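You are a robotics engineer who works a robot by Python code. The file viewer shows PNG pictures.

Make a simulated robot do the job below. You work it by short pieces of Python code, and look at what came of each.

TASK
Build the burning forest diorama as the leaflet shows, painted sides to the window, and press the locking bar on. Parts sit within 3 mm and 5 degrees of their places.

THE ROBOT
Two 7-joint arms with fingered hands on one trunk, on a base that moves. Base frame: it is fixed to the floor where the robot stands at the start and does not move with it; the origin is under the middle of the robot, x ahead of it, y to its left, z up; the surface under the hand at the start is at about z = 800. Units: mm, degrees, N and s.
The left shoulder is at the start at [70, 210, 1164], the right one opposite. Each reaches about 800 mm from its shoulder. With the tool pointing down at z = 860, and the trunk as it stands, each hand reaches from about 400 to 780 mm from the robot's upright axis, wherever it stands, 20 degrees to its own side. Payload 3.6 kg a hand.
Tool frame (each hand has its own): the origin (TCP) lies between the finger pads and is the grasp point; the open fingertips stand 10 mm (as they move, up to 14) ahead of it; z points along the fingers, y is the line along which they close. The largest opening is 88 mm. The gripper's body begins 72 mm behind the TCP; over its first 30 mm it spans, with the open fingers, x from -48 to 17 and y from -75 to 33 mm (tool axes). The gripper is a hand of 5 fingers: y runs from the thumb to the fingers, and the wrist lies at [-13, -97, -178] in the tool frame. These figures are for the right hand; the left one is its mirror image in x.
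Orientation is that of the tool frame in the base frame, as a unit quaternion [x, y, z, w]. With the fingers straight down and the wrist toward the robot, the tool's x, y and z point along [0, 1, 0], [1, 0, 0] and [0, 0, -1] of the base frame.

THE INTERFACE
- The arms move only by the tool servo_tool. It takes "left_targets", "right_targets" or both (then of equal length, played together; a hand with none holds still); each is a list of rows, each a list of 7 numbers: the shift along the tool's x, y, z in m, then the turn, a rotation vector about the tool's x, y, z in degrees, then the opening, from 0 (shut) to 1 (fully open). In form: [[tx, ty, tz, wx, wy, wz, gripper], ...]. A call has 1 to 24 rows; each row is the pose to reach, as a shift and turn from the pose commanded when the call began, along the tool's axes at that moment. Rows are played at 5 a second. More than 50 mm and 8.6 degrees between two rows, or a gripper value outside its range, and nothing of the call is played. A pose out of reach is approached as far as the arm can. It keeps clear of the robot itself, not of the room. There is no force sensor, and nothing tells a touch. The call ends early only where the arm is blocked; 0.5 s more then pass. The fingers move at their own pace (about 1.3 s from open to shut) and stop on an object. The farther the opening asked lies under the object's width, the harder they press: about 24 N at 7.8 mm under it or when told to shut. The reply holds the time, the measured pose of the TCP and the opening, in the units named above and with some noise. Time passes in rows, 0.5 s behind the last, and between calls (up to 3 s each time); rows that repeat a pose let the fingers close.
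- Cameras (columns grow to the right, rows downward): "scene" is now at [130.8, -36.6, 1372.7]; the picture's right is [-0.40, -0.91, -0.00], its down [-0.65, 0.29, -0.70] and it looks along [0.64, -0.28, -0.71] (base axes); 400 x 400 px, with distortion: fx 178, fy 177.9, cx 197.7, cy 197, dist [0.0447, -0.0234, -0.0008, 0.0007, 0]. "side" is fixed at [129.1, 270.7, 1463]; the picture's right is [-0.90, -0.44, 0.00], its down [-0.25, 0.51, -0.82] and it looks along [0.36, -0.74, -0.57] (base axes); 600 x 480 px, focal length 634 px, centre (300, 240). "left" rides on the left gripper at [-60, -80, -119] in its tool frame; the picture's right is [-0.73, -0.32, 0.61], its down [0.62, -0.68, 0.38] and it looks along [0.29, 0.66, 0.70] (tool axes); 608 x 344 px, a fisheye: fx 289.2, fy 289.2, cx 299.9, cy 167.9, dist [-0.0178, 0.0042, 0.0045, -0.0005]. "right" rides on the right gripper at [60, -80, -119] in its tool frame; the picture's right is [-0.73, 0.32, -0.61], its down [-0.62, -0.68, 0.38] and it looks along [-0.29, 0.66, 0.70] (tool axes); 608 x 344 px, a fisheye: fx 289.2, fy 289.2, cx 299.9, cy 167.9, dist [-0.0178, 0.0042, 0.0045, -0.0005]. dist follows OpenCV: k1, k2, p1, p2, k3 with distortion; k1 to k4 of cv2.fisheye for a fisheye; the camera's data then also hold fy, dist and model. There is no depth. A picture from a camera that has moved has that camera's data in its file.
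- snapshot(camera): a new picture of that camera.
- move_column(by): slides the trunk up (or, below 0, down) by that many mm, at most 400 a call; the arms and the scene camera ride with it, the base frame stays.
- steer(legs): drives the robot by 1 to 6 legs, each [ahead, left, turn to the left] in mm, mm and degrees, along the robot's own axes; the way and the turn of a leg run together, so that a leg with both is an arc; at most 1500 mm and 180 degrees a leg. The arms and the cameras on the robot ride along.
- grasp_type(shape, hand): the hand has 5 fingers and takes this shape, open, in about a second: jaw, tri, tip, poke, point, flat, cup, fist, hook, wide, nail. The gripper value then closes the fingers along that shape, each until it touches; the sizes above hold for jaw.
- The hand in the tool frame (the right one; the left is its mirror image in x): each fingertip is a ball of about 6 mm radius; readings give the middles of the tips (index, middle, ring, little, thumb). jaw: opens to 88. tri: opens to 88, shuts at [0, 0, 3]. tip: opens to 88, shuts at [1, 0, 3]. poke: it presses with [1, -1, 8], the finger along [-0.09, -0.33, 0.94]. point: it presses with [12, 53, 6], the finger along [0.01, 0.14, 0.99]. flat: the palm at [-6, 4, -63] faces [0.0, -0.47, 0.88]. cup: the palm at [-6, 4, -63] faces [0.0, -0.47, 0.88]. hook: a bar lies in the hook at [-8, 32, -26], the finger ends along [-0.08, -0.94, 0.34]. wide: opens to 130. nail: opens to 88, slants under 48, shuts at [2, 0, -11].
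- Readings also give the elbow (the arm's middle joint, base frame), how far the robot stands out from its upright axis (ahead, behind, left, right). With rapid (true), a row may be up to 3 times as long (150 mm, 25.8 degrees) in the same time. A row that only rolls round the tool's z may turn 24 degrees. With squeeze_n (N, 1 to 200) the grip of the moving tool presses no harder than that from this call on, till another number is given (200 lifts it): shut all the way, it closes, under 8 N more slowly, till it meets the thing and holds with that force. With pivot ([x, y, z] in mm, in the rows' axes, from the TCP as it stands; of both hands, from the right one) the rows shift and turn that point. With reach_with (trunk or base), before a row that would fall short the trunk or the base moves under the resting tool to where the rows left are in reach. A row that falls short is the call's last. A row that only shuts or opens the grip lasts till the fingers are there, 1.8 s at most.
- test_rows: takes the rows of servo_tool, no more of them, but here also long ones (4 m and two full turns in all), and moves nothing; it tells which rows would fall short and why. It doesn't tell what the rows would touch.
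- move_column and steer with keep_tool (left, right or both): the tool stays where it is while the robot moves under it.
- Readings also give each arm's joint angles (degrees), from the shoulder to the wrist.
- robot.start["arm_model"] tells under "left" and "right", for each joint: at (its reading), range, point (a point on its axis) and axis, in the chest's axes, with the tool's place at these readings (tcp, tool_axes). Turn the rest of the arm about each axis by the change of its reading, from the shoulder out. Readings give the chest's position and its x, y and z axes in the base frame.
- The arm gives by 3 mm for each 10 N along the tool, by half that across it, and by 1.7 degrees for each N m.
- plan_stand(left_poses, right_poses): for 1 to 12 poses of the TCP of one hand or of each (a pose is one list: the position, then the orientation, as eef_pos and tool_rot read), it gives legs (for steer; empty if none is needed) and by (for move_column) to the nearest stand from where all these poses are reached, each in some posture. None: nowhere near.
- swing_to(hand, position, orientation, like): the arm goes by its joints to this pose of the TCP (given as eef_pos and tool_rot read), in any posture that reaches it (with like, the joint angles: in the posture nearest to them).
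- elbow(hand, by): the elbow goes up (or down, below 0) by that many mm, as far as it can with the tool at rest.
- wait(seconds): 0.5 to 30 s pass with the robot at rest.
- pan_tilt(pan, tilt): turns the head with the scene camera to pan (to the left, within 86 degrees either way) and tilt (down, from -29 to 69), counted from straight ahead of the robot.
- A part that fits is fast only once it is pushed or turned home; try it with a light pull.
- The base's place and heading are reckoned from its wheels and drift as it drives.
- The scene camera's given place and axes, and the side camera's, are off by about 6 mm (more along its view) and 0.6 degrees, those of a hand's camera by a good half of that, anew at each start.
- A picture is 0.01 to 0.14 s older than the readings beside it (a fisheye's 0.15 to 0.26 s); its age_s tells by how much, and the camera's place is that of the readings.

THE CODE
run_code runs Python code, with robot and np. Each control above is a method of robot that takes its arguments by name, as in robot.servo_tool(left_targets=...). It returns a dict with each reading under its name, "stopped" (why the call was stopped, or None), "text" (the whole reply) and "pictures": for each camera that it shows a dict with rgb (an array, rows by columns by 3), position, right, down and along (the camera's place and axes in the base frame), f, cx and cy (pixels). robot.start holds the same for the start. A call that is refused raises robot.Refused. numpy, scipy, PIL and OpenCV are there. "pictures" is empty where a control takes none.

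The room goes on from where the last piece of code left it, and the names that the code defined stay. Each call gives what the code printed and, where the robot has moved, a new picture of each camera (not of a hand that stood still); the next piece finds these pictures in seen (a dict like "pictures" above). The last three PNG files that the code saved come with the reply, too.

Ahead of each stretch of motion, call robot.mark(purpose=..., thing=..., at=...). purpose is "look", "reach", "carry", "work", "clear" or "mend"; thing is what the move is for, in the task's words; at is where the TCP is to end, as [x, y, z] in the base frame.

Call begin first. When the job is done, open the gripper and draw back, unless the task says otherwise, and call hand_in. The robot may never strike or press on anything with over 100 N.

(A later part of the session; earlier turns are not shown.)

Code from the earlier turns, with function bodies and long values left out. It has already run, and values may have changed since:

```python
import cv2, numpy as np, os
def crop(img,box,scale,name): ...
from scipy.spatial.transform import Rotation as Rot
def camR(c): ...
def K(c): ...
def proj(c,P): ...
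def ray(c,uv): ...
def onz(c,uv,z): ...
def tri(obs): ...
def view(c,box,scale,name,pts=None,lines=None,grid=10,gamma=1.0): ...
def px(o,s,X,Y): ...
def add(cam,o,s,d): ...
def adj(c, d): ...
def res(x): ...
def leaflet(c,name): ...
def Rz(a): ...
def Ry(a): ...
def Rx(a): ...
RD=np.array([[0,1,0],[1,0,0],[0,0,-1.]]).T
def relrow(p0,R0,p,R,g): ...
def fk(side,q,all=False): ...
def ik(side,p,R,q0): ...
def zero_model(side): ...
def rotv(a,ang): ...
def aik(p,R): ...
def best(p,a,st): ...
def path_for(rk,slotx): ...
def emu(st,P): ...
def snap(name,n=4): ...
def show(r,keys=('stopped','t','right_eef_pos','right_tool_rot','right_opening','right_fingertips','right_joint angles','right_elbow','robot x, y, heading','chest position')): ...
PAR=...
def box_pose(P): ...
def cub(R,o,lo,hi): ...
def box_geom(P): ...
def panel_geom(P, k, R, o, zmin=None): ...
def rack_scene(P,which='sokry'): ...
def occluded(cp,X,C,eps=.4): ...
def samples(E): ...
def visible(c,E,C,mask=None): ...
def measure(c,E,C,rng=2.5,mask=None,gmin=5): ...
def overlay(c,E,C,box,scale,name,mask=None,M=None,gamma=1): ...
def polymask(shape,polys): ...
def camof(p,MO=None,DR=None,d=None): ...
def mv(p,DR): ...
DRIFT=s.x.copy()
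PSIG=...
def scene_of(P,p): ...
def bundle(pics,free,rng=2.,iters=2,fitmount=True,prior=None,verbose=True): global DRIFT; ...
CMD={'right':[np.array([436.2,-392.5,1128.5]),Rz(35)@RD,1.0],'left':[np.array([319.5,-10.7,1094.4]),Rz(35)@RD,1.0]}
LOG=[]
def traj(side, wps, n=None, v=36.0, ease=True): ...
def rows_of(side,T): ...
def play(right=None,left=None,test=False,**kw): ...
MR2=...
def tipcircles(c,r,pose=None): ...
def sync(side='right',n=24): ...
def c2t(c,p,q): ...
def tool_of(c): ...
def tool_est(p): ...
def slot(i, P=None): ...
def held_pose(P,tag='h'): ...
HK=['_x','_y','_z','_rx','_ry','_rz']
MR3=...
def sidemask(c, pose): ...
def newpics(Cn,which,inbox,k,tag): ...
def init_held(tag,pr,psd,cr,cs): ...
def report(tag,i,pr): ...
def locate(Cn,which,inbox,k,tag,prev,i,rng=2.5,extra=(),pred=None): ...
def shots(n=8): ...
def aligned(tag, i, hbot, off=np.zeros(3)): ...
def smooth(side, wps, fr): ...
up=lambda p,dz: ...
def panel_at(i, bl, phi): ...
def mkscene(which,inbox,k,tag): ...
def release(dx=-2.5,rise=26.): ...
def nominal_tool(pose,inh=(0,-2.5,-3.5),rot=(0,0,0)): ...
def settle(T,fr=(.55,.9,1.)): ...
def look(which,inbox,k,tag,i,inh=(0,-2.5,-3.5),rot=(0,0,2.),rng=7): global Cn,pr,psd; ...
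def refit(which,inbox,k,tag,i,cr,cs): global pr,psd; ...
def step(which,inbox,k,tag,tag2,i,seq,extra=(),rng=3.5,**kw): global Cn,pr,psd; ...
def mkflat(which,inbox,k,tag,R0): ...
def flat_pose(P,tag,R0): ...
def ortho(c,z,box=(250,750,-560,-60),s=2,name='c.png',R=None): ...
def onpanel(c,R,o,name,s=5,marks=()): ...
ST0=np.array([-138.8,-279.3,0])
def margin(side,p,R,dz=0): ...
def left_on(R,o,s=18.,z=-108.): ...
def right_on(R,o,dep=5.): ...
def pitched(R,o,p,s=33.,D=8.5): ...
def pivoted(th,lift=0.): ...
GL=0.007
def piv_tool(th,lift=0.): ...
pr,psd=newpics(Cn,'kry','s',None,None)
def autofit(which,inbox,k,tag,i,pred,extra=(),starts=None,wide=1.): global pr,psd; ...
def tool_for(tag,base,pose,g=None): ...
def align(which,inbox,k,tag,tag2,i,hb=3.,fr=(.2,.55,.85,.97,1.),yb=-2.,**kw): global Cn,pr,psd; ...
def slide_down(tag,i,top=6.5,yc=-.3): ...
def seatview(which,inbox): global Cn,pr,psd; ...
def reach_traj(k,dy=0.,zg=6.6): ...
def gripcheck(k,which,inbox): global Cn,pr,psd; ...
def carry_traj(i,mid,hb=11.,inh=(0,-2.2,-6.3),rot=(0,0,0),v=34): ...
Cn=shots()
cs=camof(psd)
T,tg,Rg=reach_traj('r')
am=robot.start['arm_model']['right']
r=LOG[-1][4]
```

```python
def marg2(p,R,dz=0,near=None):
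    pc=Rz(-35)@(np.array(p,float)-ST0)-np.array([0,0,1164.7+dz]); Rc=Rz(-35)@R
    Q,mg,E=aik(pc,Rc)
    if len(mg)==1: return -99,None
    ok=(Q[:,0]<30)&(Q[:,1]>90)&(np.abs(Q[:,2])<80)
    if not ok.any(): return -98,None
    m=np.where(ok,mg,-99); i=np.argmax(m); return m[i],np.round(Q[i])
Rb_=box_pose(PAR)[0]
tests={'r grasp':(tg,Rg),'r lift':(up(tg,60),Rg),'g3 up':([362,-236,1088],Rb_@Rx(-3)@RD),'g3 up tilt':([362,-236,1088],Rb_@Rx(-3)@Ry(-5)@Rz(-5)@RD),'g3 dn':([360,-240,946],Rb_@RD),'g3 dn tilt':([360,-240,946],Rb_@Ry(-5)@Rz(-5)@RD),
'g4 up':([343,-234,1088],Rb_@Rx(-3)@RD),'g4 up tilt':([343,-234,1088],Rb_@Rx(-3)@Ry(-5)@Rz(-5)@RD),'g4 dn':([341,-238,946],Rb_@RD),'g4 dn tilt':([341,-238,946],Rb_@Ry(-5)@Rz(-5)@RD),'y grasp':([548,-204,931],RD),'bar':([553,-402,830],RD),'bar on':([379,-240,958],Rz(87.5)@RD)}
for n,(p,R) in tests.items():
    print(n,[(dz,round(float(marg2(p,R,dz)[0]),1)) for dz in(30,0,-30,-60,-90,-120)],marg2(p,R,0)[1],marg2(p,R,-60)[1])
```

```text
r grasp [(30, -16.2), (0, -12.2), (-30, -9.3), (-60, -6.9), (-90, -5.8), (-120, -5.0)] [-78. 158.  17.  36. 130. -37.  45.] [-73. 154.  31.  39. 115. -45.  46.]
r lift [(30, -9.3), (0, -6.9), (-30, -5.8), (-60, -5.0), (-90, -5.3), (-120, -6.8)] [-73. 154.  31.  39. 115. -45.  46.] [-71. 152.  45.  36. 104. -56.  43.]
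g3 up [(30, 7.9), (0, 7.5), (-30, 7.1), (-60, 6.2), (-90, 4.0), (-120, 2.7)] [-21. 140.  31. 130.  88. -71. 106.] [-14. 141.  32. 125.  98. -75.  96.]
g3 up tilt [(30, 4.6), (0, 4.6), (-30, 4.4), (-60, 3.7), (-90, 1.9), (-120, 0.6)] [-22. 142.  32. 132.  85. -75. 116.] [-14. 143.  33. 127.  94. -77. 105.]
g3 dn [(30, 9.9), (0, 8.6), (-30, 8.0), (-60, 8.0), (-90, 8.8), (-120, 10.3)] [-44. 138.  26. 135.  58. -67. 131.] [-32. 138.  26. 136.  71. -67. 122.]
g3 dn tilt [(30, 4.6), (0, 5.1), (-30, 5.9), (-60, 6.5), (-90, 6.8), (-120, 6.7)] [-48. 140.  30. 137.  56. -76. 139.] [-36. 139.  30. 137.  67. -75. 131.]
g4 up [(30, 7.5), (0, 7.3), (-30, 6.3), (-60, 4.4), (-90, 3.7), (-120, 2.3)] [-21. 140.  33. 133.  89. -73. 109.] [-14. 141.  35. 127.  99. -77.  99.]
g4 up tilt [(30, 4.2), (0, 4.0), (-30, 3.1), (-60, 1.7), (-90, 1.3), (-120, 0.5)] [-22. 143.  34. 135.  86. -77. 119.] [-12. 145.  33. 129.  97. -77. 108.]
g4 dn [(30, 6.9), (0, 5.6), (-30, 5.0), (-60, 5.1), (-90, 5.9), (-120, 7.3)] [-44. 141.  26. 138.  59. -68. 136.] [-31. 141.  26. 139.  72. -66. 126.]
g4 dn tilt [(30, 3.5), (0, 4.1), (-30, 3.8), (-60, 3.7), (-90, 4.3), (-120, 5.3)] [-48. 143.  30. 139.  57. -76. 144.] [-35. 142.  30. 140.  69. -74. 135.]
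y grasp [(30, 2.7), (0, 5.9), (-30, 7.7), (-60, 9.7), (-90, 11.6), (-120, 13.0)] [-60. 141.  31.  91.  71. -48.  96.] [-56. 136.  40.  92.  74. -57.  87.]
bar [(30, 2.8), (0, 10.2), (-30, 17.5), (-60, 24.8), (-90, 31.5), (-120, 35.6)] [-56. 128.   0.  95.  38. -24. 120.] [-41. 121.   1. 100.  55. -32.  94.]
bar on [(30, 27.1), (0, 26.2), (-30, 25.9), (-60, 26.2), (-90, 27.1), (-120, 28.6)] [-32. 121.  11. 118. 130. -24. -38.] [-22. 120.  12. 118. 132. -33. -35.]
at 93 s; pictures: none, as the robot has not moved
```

```python
def marg3(p,R,bx,by,hd,dz=0):
    pc=Rz(-hd)@(np.array(p,float)-[bx,by,0])-np.array([0,0,1164.7+dz]); Rc=Rz(-hd)@R
    Q,mg,E=aik(pc,Rc)
    if len(mg)==1: return -99,None
    ok=(Q[:,0]<30)&(Q[:,1]>90)&(np.abs(Q[:,2])<80)
    if not ok.any(): return -98,None
    m=np.where(ok,mg,-99); i=np.argmax(m); return m[i],np.round(Q[i])
print(ST0)
import time, itertools; t0=time.time()
keys=['r grasp','g3 up tilt','g3 dn tilt','g4 up tilt','g4 dn tilt']
res=[]
for dx,dy,dh,dz in itertools.product((-40,-20,0,20,40,60),(-40,0,40,80,120,160),(-10,0,10,20,30),(0,-50)):
    m=marg3(*tests['r grasp'],-138.8+dx,-279.3+dy,35+dh,dz)[0]
    if m<1: continue
    ms=[m]+[marg3(*tests[k],-138.8+dx,-279.3+dy,35+dh,dz)[0] for k in keys[1:]]
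    res.append((min(ms),dx,dy,dh,dz,np.round(ms,1)))
res.sort(key=lambda a:-a[0])
for a in res[:30]: print(a)
print(time.time()-t0)
```

```text
[-138.8 -279.3    0. ]
(np.float64(0.8419955478760528), -40, -40, 20, -50, array([1.1, 6.2, 3.9, 4.8, 0.8]))
(np.float64(-1.031924115290792), 20, -40, 10, -50, array([ 4.5,  2.3,  1.3,  0.9, -1. ]))
(np.float64(-1.2957252681623288), -20, -40, 20, 0, array([ 1.1,  5.8,  1.5,  3.2, -1.3]))
(np.float64(-2.412653226546979), 40, -40, 10, 0, array([ 2.9,  2.6, -0.4,  0.7, -2.4]))
(np.float64(-2.437394530397796), -20, -40, 20, -50, array([ 8.6,  4.8,  0.4,  4.2, -2.4]))
(np.float64(-3.5771438183915905), 40, -40, 10, -50, array([ 7.6,  1. , -1.5,  0.8, -3.6]))
(np.float64(-3.6019189546008192), -40, -40, 30, 0, array([ 8.7,  3.7, -0.4,  0.7, -3.6]))
(np.float64(-3.6256209930483294), -40, 0, 20, -50, array([ 7.5,  7.2, -0.3,  5.2, -3.6]))
(np.float64(-3.9441110725298643), 0, 0, 10, -50, array([ 5.8,  4.9, -1.1,  4.7, -3.9]))
(np.float64(-4.328159361818166), 0, -40, 20, 0, array([ 6.8,  2.8, -1.7,  0.3, -4.3]))
(np.float64(-4.38363231253814), -40, 80, 10, -50, array([ 2.5,  8.6, -0.7,  5.4, -4.4]))
(np.float64(-4.647326500908946), 60, -40, 10, 0, array([ 5.5,  0.8, -2.9,  0.2, -4.6]))
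(np.float64(-4.792029312076323), -40, -40, 30, -50, array([18.7,  4.3, -1.5,  3.1, -4.8]))
(np.float64(-4.806063619350624), 60, 0, 0, -50, array([ 2.7,  1.3, -2.6, -0.6, -4.8]))
(np.float64(-4.883786923671067), 20, 40, 0, -50, array([ 1.3,  6.1, -2. ,  4.3, -4.9]))
(np.float64(-5.098826868927148), -20, 40, 10, -50, array([ 5.4,  8. , -1.8,  5.1, -5.1]))
(np.float64(-5.534973620717466), 0, -40, 20, -50, array([14.2,  4.2, -2.9,  2.7, -5.5]))
(np.float64(-5.662086016809354), -40, 40, 20, 0, array([ 4.7,  1.6, -2.2, -1.7, -5.7]))
(np.float64(-5.761685191345549), 0, 80, 0, -50, array([ 1.4,  7.4, -2.4,  4.5, -5.8]))
(np.float64(-5.781071508071335), 20, 0, 10, 0, array([ 4.3,  1.4, -3.2, -1.1, -5.8]))
(np.float64(-5.861513244514384), 60, -40, 10, -50, array([ 9.9,  0.9, -4. , -1.1, -5.9]))
(np.float64(-5.94124869258161), -20, 0, 20, 0, array([ 6.6,  1.3, -2.8, -1.6, -5.9]))
(np.float64(-5.9669022874756195), -40, 120, 10, -50, array([ 6.1,  6. , -2.1,  0.9, -6. ]))
(np.float64(-6.045524976892153), -20, 160, 0, -50, array([ 2.5,  6.8, -2.2,  3.5, -6. ]))
(np.float64(-6.901045995494911), -40, 40, 20, -50, array([13.4,  6.3, -3.3,  3.2, -6.9]))
(np.float64(-6.979847818127524), -40, 0, 30, 0, array([17.9,  0.3, -3.5, -2.9, -7. ]))
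(np.float64(-7.005432202361106), -20, -40, 30, 0, array([17.7,  0.3, -4. , -2.5, -7. ]))
(np.float64(-7.014472334213735), -20, 80, 10, 0, array([ 2.3,  0.3, -3.5, -3. , -7. ]))
(np.float64(-7.023123359988546), 20, 0, 10, -50, array([ 9.4,  4.8, -4.4,  3.2, -7. ]))
(np.float64(-7.148487812751853), 20, -40, 20, 0, array([11.6, -0.1, -4.7, -2.3, -7.1]))
2.7398173809051514
at 93 s; pictures: none, as the robot has not moved
```

```python
for dx,dy in ((80,10),(100,12),(120,14),(140,16),(100,40),(120,40)):
    print(dx,dy,[np.round(marg3(p,Rg,-138.8+dx,-279.3+dy,35,0)[0],1) for p in (tg,up(tg,60),up(tg,150),[378+dx,-241+dy,972])],marg3(tg,Rg,-138.8+dx,-279.3+dy,35,0)[1])
res=[]
for dx,dy in itertools.product((-40,-30,-20,-10,0,10,20,30),(-40,-20,0,20,40)):
    ms=[marg3(*tests[k],-138.8+dx,-279.3+dy,35,0)[0] for k in keys[1:]+['y grasp','bar','g4 dn','g4 up']]
    res.append((round(float(min(ms)),1),dx,dy,np.round(ms,1)))
res.sort(key=lambda a:-a[0])
for a in res[:10]: print(a)
print(onz(cs,np.array([[400,400.],[470,280.]]),804))
```

```text
80 10 [np.float64(2.3), np.float64(6.8), np.float64(10.0), np.float64(10.7)] [-64. 145.  28.  76.  83. -41.  83.]
100 12 [np.float64(4.0), np.float64(8.4), np.float64(12.2), np.float64(10.7)] [-62. 142.  30.  82.  76. -44.  88.]
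120 14 [np.float64(6.3), np.float64(10.3), np.float64(14.1), np.float64(10.7)] [-60. 140.  29.  88.  72. -46.  93.]
140 16 [np.float64(7.7), np.float64(12.6), np.float64(14.3), np.float64(10.7)] [-58. 139.  28.  94.  69. -48.  98.]
100 40 [np.float64(7.4), np.float64(12.0), np.float64(15.3), np.float64(10.7)] [-59. 139.  26.  85.  75. -42.  89.]
120 40 [np.float64(9.0), np.float64(14.1), np.float64(16.0), np.float64(10.7)] [-56. 138.  25.  91.  71. -43.  94.]
(6.6, -40, 40, array([ 9.4,  9.9,  9. ,  6.6,  6.8,  6.6,  8.2, 12.1]))
(5.5, -30, 20, array([ 8.1, 10.2,  6. ,  7. ,  5.5,  7.1,  8.4,  9.4]))
(5.3, -20, 20, array([7.1, 8.4, 5.9, 5.3, 6.6, 8.8, 6.6, 8.7]))
(4.8, -30, 40, array([ 9.5,  8. ,  8. ,  4.8,  8. ,  8.6,  6.3, 11.3]))
(4.4, -40, 20, array([ 8.3, 10.3,  7. ,  8.8,  4.4,  5.3, 10.2, 10.3]))
(4.4, -10, 0, array([4.6, 6.5, 4.4, 4.5, 5.1, 8.7, 7.3, 7.3]))
(4.1, -20, 0, array([5.2, 8. , 4.4, 5.1, 4.1, 7.2, 9. , 7.3]))
(4.0, 0, 0, array([ 4.6,  5.1,  4. ,  4.1,  5.9, 10.2,  5.6,  7.3]))
(3.6, -10, 20, array([ 6.1,  6.6,  5.9,  3.6,  7.4, 10.5,  4.8,  8.8]))
(3.1, -30, 0, array([ 6.2,  8.2,  4.5,  6.6,  3.1,  5.7, 10.7,  7.6]))
[[ 263.81093145 -310.85278664  804.        ]
 [ 240.33326797 -607.63026527  804.        ]]
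at 93 s; pictures: none, as the robot has not moved
```

```python
print(DRIFT,PSIG)
BASE=np.array([-138.9,-279.3,35.0])
def drive(dx,dy):
    global BASE,ST0
    v=Rz(-BASE[2])@np.array([dx,dy,0.]); r=robot.steer(legs=[[float(v[0]),float(v[1]),0.]])
    B=np.array(r['robot x, y, heading']); dR=Rz(B[2]-BASE[2])
    for s in CMD:
        CMD[s][0]=dR@(CMD[s][0]-[BASE[0],BASE[1],0])+[B[0],B[1],0]; CMD[s][1]=dR@CMD[s][1]
    BASE=B; ST0=np.array([B[0],B[1],0.])
    print('base',B,'t',r['t'],'stopped',r['stopped'],'cmd',np.round(CMD['right'][0],1),'meas',r['right_eef_pos'],r['right_joint angles'])
    return r
def rebase(dx,dy,dyaw):
    global DRIFT
    R=Rz(dyaw); o=np.array([450,-250,0.])
    for k in ['b']+list('sokry')+['bar']:
        if k+'x' in PAR and k+'yaw' in PAR:
            p=R@(np.array([PAR[k+'x'],PAR[k+'y'],0])-o)+o+[dx,dy,0]; PAR[k+'x'],PAR[k+'y']=p[:2]; PAR[k+'yaw']+=dyaw
    t=R@np.array([DRIFT[0],DRIFT[1],0])+[dx,dy,0]; DRIFT=np.array([t[0],t[1],DRIFT[2]+dyaw])
robot.mark(purpose='reach',thing='dark red tree frame',at=[684,-205,931])
r=drive(100,40); print(r['text'][:300])
```

```text
[ -3.0901626  -11.7378817   -0.72685504] {'right': [0.8, 0.8, 0.8, 0.12, 0.12, 0.12], 'left': [0.6, 0.6, 0.6, 0.1, 0.1, 0.1], 'scene': [0.6, 0.6, 0.6, 0.1, 0.1, 0.1], 'side': [0.01, 0.01, 0.01, 0.001, 0.001, 0.001]}
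base [ -41.3 -240.4   34.9] t 95.0 stopped None cmd [ 475.5 -203.3  972.4] meas [477.3, -199.9, 972.6] [-40.3, 141.5, 25.9, 135.1, 60.6, -71.4, 136.5]
t: 95.0
left_eef_pos: [213.5, 180.5, 1051.5]
left_tool_rot: [0.463, 0.886, -0.001, -0.001]
left_opening: 87.8
left_shape: jaw
left_fingertips: [[-5.9, 49.3, 2.0], [7.9, 50.2, 3.9], [22.1, 50.8, 0.3], [36.7, 47.7, -16.3], [0.0, -50.0, 0.5]]
left_joint angles: [132.3, 60.5, -122.8, 134.0, 71.4, -68.3,
at 95 s; pictures: scene, right, left, side
```

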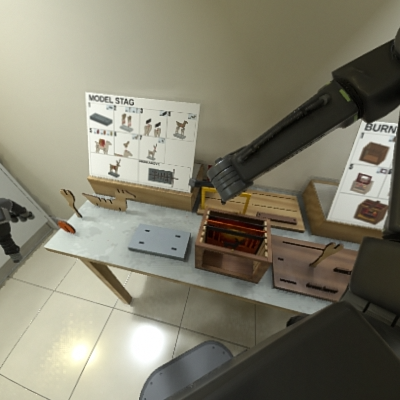

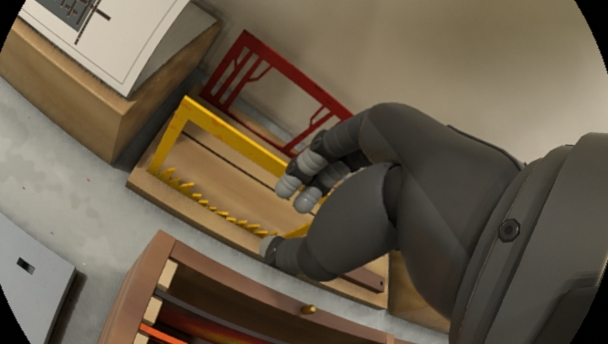

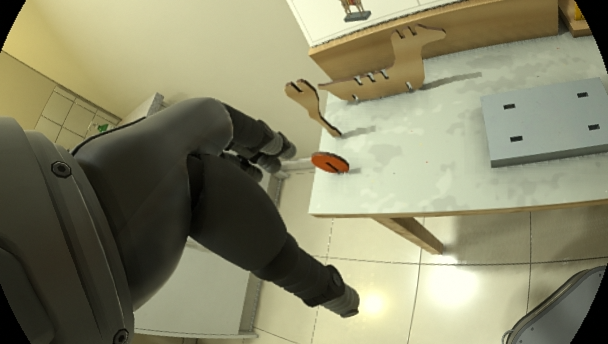

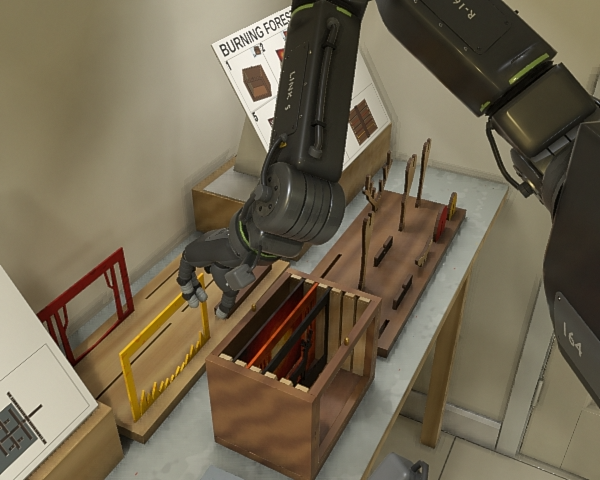

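```python
def driftfit(which,inbox,k=None,tag=None,mask=None,apply=True):
    global Cn,pr,psd
    Cn=shots(); tot=np.zeros(3)
    for rg in (7,4,2):
        pr,psd=newpics(Cn,which,inbox,k,tag); pr['mask']=(MR2|MR3) if mask is None else mask
        sv=PSIG['right']; PSIG['right']=[5,5,.8,.12,.12,.3]
        bundle([pr],[],rg,2,fitmount=False,verbose=(rg==2)); PSIG['right']=sv
        t0_,R0_=tool_of(Cn['right']); te,Re=tool_est(pr); dy_=np.degrees(Rot.from_matrix(R0_@Re.T).as_rotvec())[2]
        o=np.array([450,-250,0.]); t=t0_-(Rz(dy_)@(te-o)+o); print(np.round(t,2),round(dy_,2))
        if apply: rebase(t[0],t[1],dy_)
    print('tool by camera record',np.round(t0_,1),'cmd',np.round(CMD['right'][0],1))
    E,C=pr['scene'](PAR); pr['d']*=0; overlay(camof(pr),E,C,(100,0,420,344),3,'a.png',pr['mask'])
driftfit('ry','sok')
print({k:round(float(PAR[k]),2) for k in('bx','by','byaw','rx','ry','ryaw')})
```

```text
[ 0.34  1.38 -0.45] -0.03
[-0.02  0.02 -0.38] -0.0

right 114 med|e| 0.18 [-0.01 -0.05 -0.26  0.05  0.09 -0.02]
[-0.   -0.   -0.37] -0.0
tool by camera record [ 477.4 -201.3  972.1] cmd [ 475.5 -203.3  972.4]
{'bx': 379.28, 'by': -238.34, 'byaw': -2.6, 'rx': 682.35, 'ry': -203.78, 'ryaw': -0.57}
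at 95 s; pictures: a.png
```

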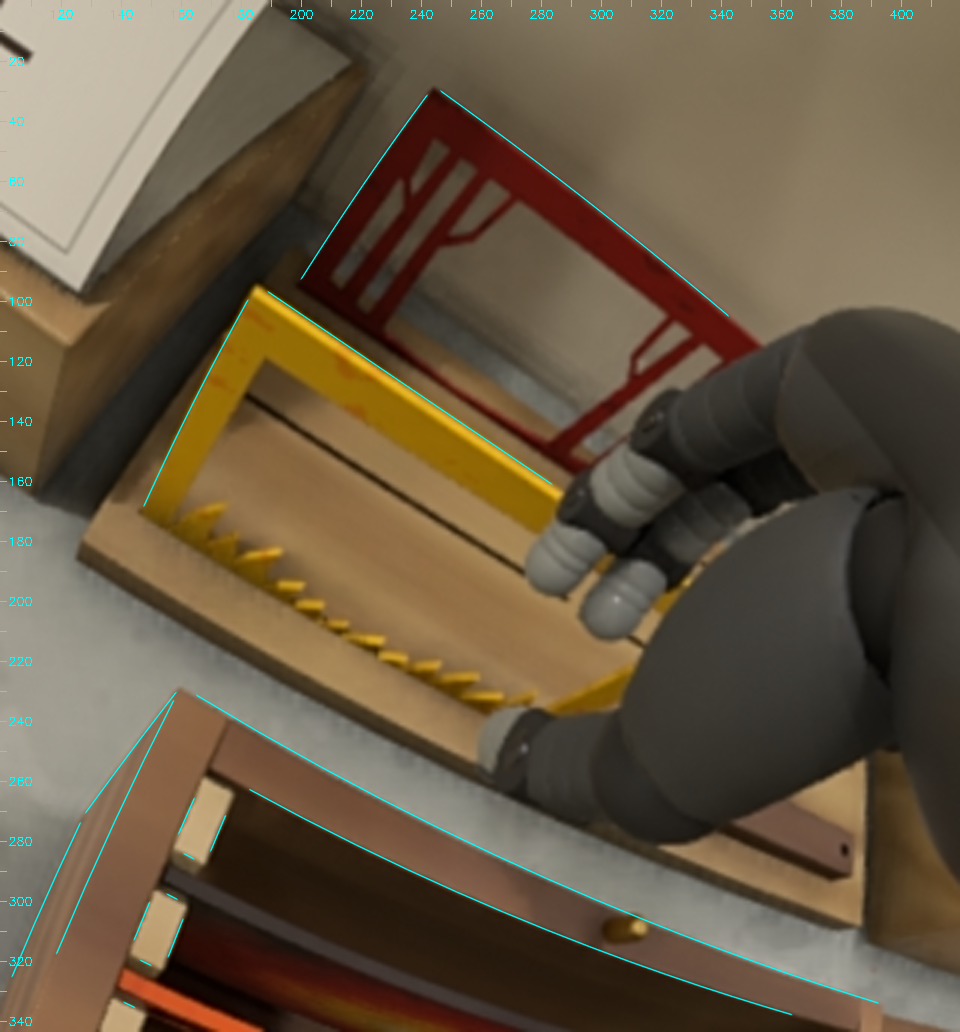

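```python
CMD['right'][0]=CMD['right'][0]+[2.3,1.7,0]
def reach2(k,dy=0.,zg=6.6):
    Rg=Rz(PAR[k+'yaw'])@RD; tg=np.array([PAR[k+'x']+1.8,PAR[k+'y']+dy,PAR['ptop']-zg]); p0=CMD['right'][0]
    d=tg-p0; u=d[:2]/np.linalg.norm(d[:2]); u=np.r_[u,0]
    b=tg-u*40; b[2]=972
    T=traj('right',[(b,Rg,.25),(up(tg-u*3,30),Rg,.25),(up(tg,15),Rg,.2),(tg,Rg,.16)],v=34)
    return T+[(tg,Rg,.16),(tg,Rg,GL)],tg,Rg
T,tg,Rg=reach2('r'); tt=play(T,test=True); print(tt[:300])
for p,R,g in T: print(np.round(p,1),round(g,3))
if 'every row' in tt:
    play(T,squeeze_n=7); gripcheck('r','y','sok')
```

```text
every row is in reach
right 
[ 485.7 -201.7  972.4] 0.25
[ 506.8 -201.9  972.4] 0.25
[ 537.  -202.2  972.4] 0.25
[ 567.  -202.5  972.3] 0.25
[ 596.7 -202.8  972.2] 0.25
[ 626.1 -203.2  972.1] 0.25
[ 656.9 -203.5  970.8] 0.25
[ 681.9 -203.8  959.5] 0.241
[ 684.1 -203.8  938.6] 0.18
[ 684.1 -203.8  931.2] 0.16
[ 684.1 -203.8  931.2] 0.16
[ 684.1 -203.8  931.2] 0.007
right t 98.7 cmd [ 684.1 -203.8  931.2] meas-cmd [-0.6 -0.5 -1.1] [-0.08 -0.08 -0.24] open 0.1 stopped None
   q [-59.0, 137.8, 27.6, 86.3, 73.5, -43.4, 89.2] chest z 1163.4 tips [[6.9, 3.7, 4.3], [-8.4, 5.3, 3.4], [-0.4, -7.4, 2.7]]
rx=680.98(0.43) ry=-204.42(0.62) ryaw=-0.24(0.22)
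right 33 med|e| 0.57 [ 0.32  0.5  -1.06 -0.11  0.01 -0.07]
side 274 med|e| 0.12 [ 0.  0. -0. -0.  0.  0.]
top middle in tool [ 1.  -2.1 -8. ]
at 99 s; pictures: scene, right, side, a.png, c.png
```

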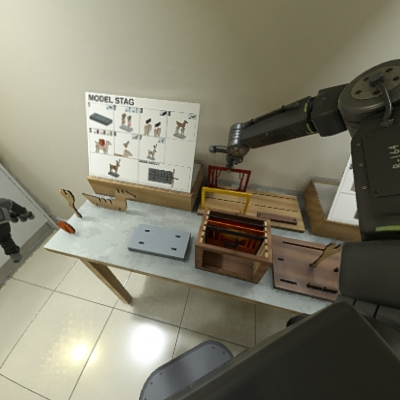

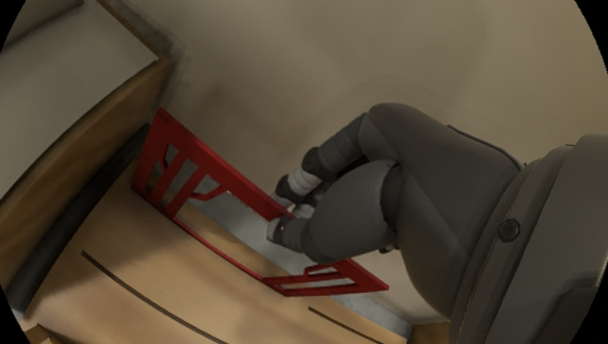

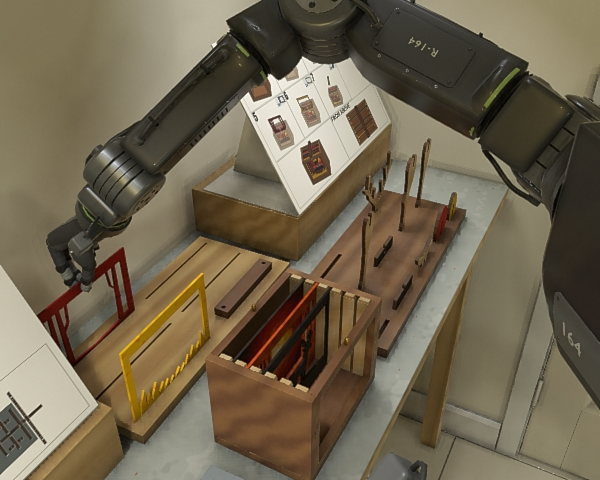

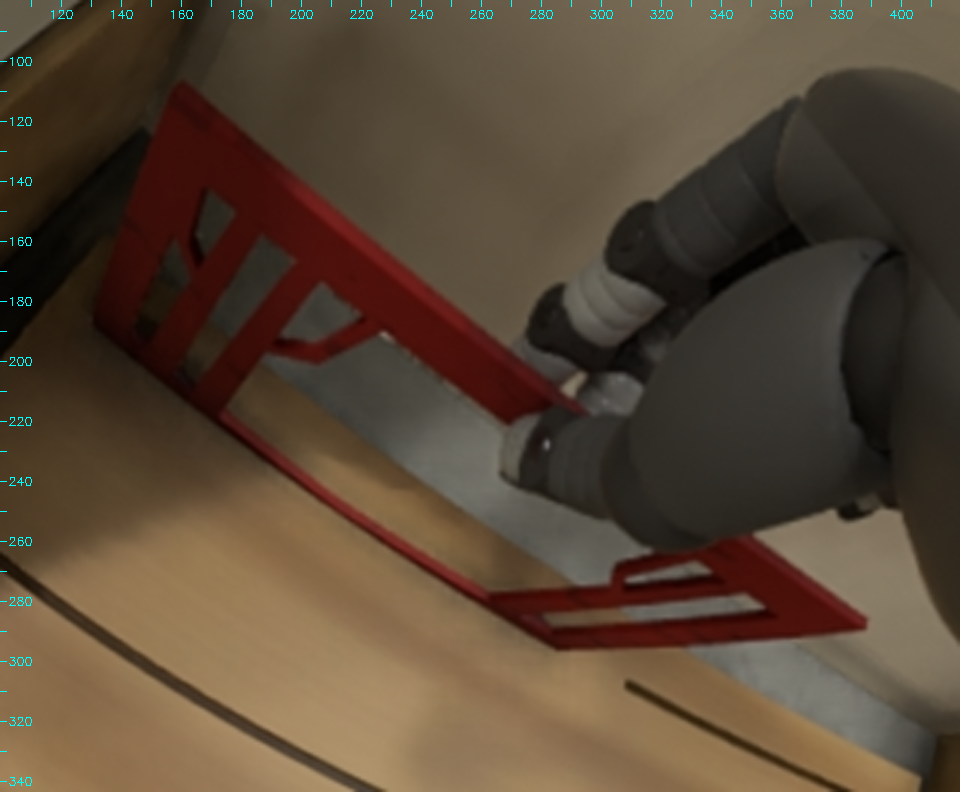

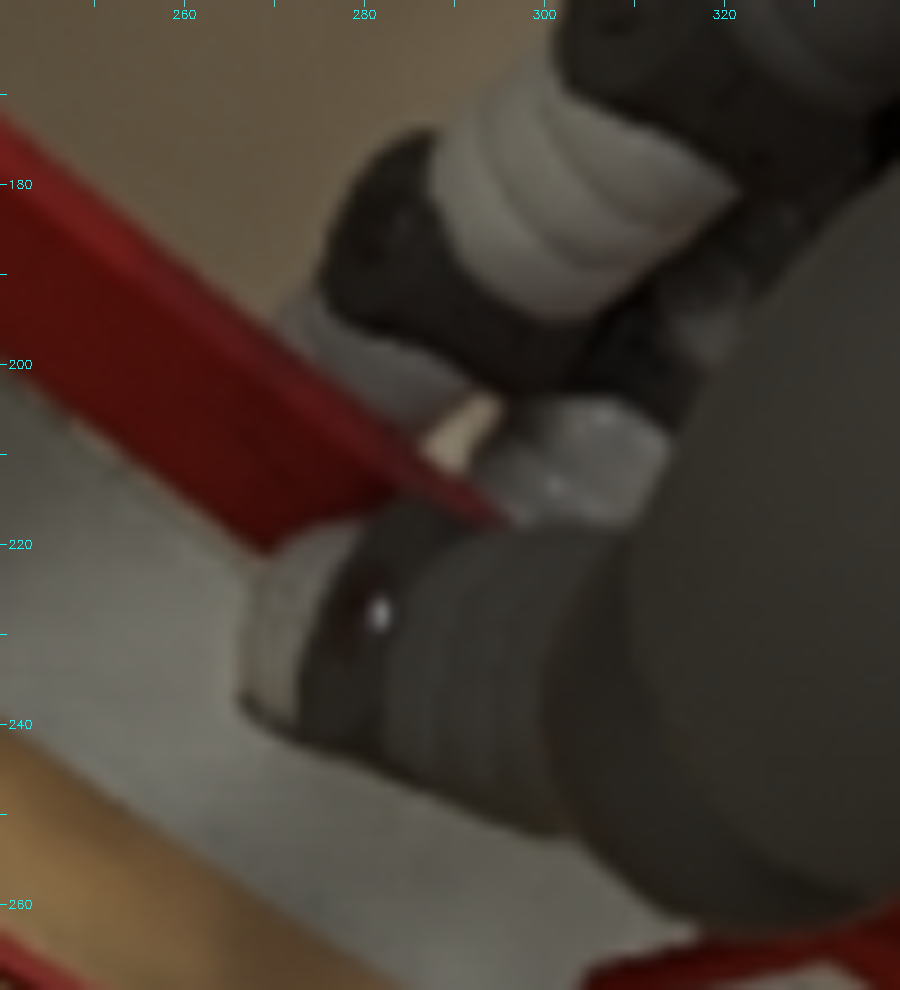

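```python
print(onz(camof(psd),np.array([[97,405.]]),885),onz(camof(psd),np.array([[0,265.]]),1000))
pe,Re_=nominal_tool(panel_at(3,[0,-2,22],-2.8),(1,-2.1,-7.7),(0,1.5,1.5)); print(pe)
p0,R0,g=CMD['right']; dv=np.array([124,20,0.])
w=[(up(p0,28),R0,g),(p0+[-14,-2,100],R0,g),(np.array([605,-209,1083.]),R0,g),(pe+dv,Re_,g)]
T=[(p0,R0,g),(up(p0,1.5),R0,g)]+settle(traj('right',w,v=34),(.7,1.))
tt=play(T,test=True); print(len(T),tt[:300])
for p,R,g in T: print(np.round(p,1))
```

```text
[[559.75430456 -79.93584413 885.        ]] [[ 722.37407814 -128.98901795 1000.        ]]
[ 362.75365855 -234.63191752 1094.49913136]
16 every row is in reach
right 
[ 684.1 -203.8  931.2]
[ 684.1 -203.8  932.7]
[ 684.1 -203.8  937.4]
[ 684.1 -203.8  953.2]
[ 682.8 -204.   979.8]
[ 676.8 -204.9 1010.5]
[ 667.9 -206.  1036. ]
[ 648.4 -207.1 1059.2]
[ 621.1 -208.3 1077.4]
[ 594.3 -209.5 1085.1]
[ 566.7 -210.8 1089.4]
[ 537.3 -212.2 1092.5]
[ 510.3 -213.5 1094.1]
[ 493.5 -214.3 1094.5]
[ 488.8 -214.5 1094.5]
[ 486.8 -214.6 1094.5]
at 99 s; pictures: scene, side
```

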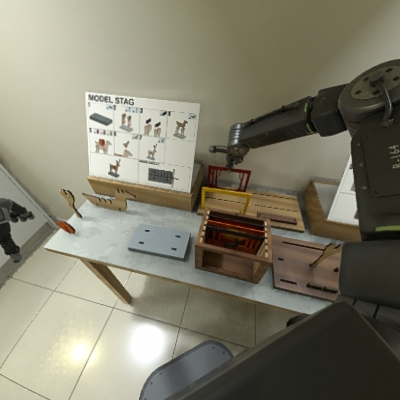

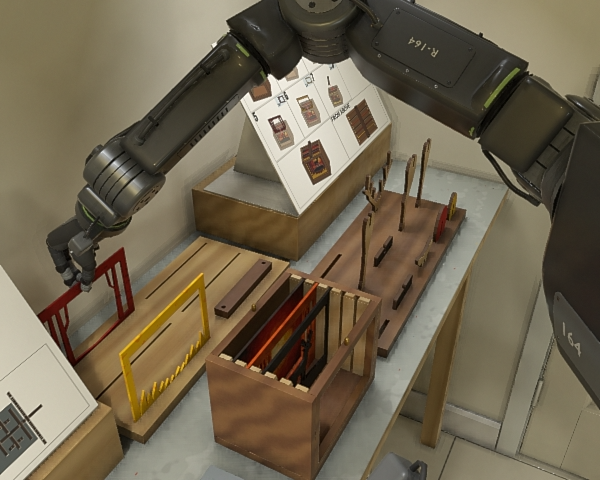

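```python
robot.mark(purpose='carry',thing='dark red tree frame',at=[360,-238,946])
play(T)
```

```text
right t 102.3 cmd [ 486.8 -214.6 1094.5] meas-cmd [ 0.8  1.  -0.5] [-0.08  0.18  0.01] open 0.1 stopped None
   q [-19.4, 135.2, 28.8, 128.3, 85.8, -73.6, 102.2] chest z 1163.6 tips [[6.9, 3.7, 4.3], [-6.6, 5.3, 2.5], [-0.4, -7.4, 2.7]]
at 102 s; pictures: scene, right, side
```

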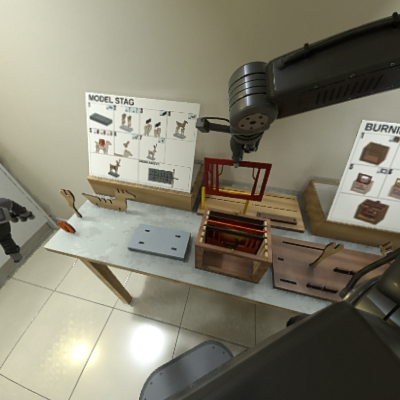

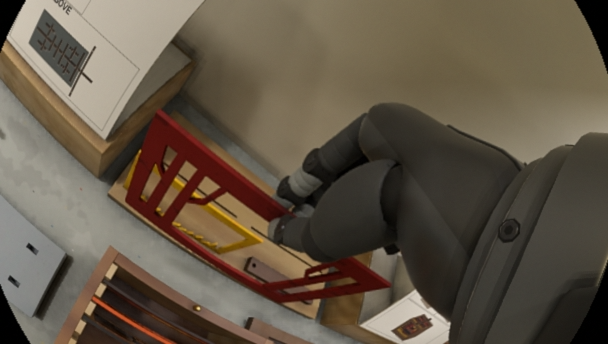

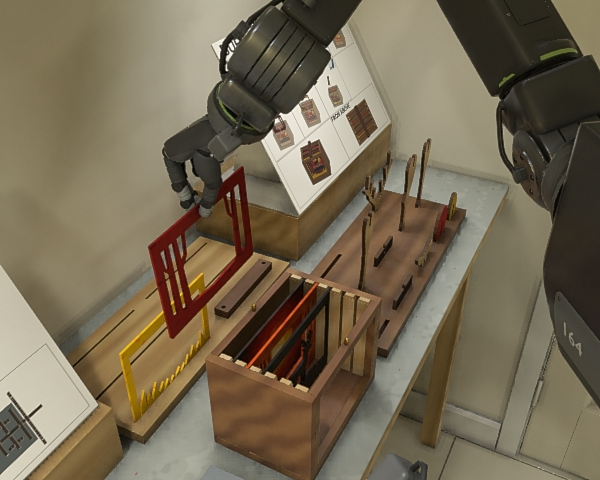

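```python
p_before=tool_of(snap('right',8))[0]-CMD['right'][0]
r=drive(-124,-20)
Cn=shots(); off=tool_of(Cn['right'])[0]-CMD['right'][0]-p_before; print('cmd shift',np.round(off,1)); CMD['right'][0]=CMD['right'][0]+off*[1,1,0]
# drift, with the held frame only as an occluder
Rp,op=panel_at(3,[0,-2,22],-2.8); op=op+(CMD['right'][0]-pe)
e=Rot.from_matrix(Rp).as_euler('ZYX',degrees=True); PAR.update(zip(['r0'+q for q in HK],[*op,e[2],e[1],e[0]]))
def driftfit2(which,inbox,k,tag):
    global pr,psd
    for rg in (6,4,2):
        pr,psd=newpics(Cn,which,inbox,k,tag); sc0=pr['scene']
        pr['scene']=lambda P:([e for e in sc0(P)[0] if not(e[0][0]=='p' and e[0][2]==k)],sc0(P)[1])
        sv=PSIG['right']; PSIG['right']=[5,5,.8,.12,.12,.3]
        bundle([pr],[],rg,2,fitmount=False,verbose=(rg==2)); PSIG['right']=sv
        t0_,R0_=tool_of(Cn['right']); te,Re=tool_est(pr); dy_=np.degrees(Rot.from_matrix(R0_@Re.T).as_rotvec())[2]
        o=np.array([450,-250,0.]); t=t0_-(Rz(dy_)@(te-o)+o); print(np.round(t,2),round(dy_,2)); rebase(t[0],t[1],dy_)
driftfit2('y','sok','r','r0')
autofit('y','sok','r','r1',3,(Rp,op))
```

```text
base [-168.1 -259.4   34.8] t 104.0 stopped None cmd [ 360.  -234.6 1094.5] meas [356.6, -235.8, 1095.0] [-19.3, 135.2, 28.8, 128.3, 85.9, -73.6, 102.2]
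cmd shift [-4.  -1.1  1.7]
[-3.06  0.76  1.3 ] 0.11
[-0.5  -0.11  1.68] -0.01

right 177 med|e| 0.20 [-1.1   0.36  1.13 -0.14 -0.03 -0.13]
[0.12 0.01 1.7 ] -0.01
fit score 50 of 90
r1_x=354.67(0.25) r1_y=-234.88(0.34) r1_z=1102.62(0.37) r1_rx=-2.68(0.20) r1_ry=1.71(0.13) r1_rz=-2.53(0.11)
right 225 med|e| 0.22 [-0.89  0.66  1.28 -0.11 -0.06 -0.06]
side 289 med|e| 0.13 [-0.  0. -0. -0. -0.  0.]
BL [-6.23 -4.11 22.77]; BR [-6.06 -3.92 30.65]; TL [ -2.39   1.9  151.13]; TR [ -2.23   2.08 159.01]; 
rot in box [-2.68  1.71  0.02]
in tool [-0.  -1.8 -8.2] [0.2  2.78 1.68] tool-cmd [ 0.6  0.2 -0.1]
at 104 s; pictures: scene, right, left, side, a.png, b.png
```

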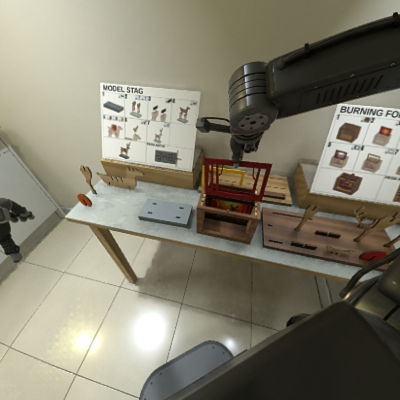

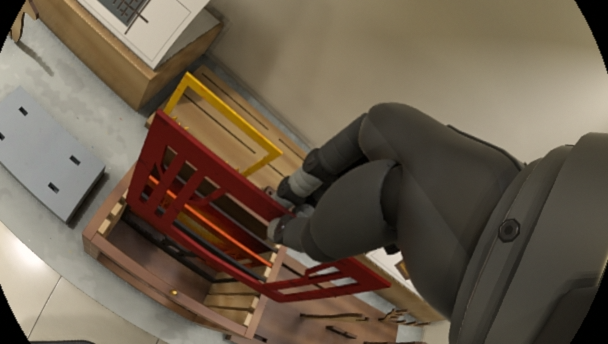

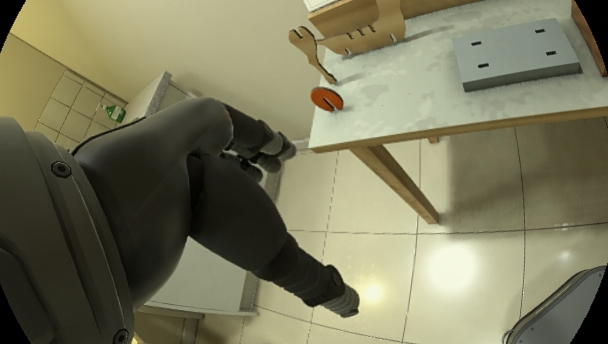

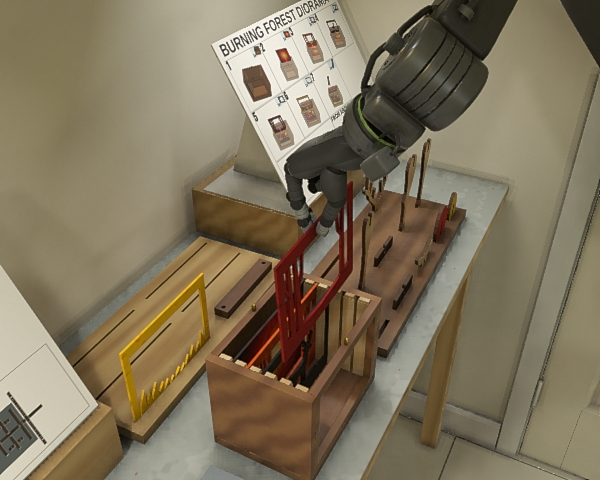

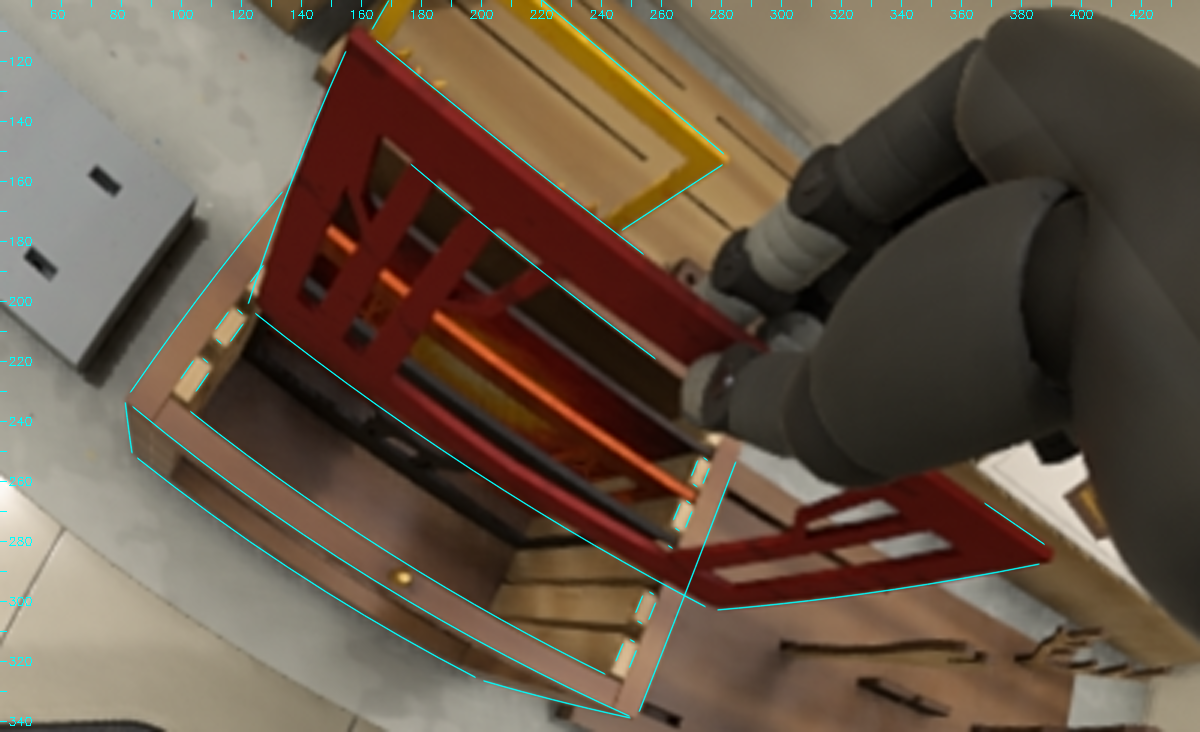

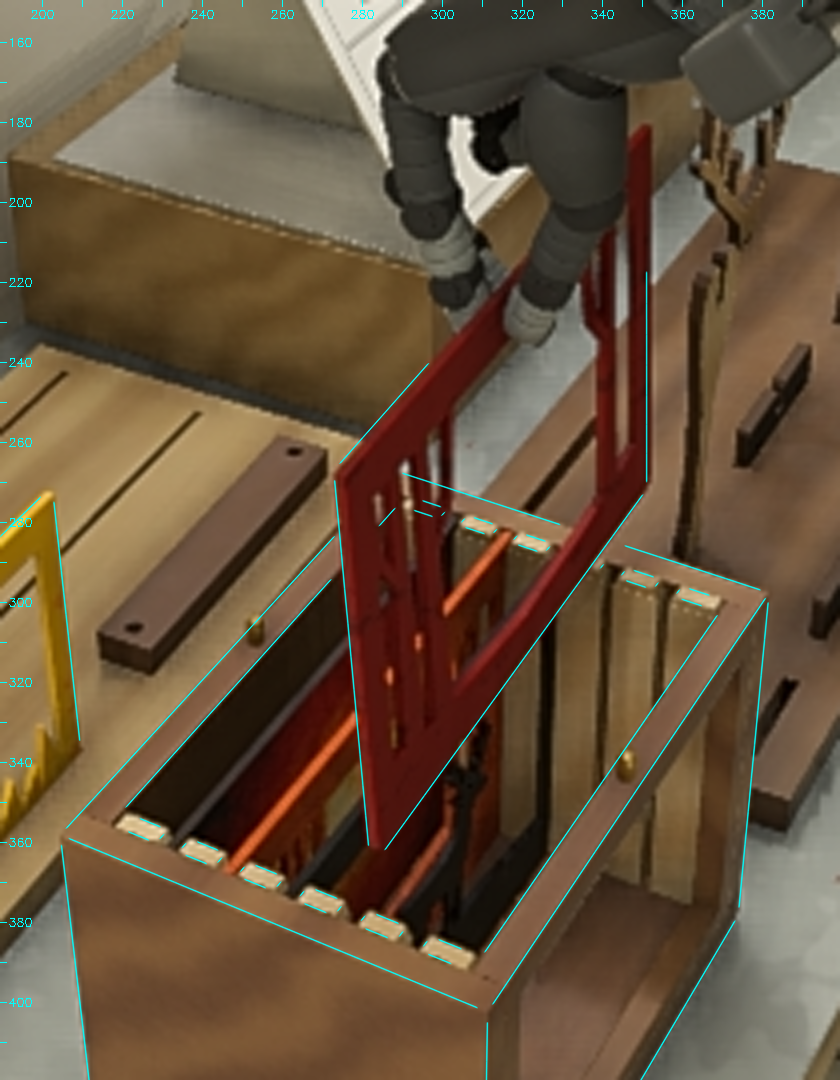

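```python
align('y','sok','r','r1','r2',3,hb=3.2,yb=-2.3)
```

```text
right t 105.2 cmd [ 358.7 -233.7 1075.2] meas-cmd [ 2.  -0.   0.4] [-0.25  0.59 -0.06] open 0.1 stopped None
   q [-22.0, 136.3, 27.8, 129.7, 81.4, -72.4, 106.5] chest z 1164.4 tips [[6.9, 3.7, 4.3], [-6.6, 5.3, 2.5], [-0.4, -7.4, 2.7]]
fit score 68 of 90
r2_x=357.42(0.22) r2_y=-231.79(0.29) r2_z=1085.04(0.34) r2_rx=-3.83(0.15) r2_ry=0.06(0.12) r2_rz=-3.15(0.09)
right 210 med|e| 0.19 [-0.15  1.35 -2.01 -0.15 -0.06 -0.08]
side 288 med|e| 0.13 [-0.  0. -0. -0. -0.  0.]
BL [ 1.   -3.57  3.58]; BR [-0.87 -3.19 14.84]; TL [  1.25   5.01 131.85]; TR [ -0.63   5.39 143.12]; 
rot in box [-3.83  0.09 -0.64]
in tool [ 1.  -1.3 -7.4] [-0.63  2.59  1.1 ] tool-cmd [0.3 0.3 2.5]
at 105 s; pictures: scene, right, side, a.png, b.png
```

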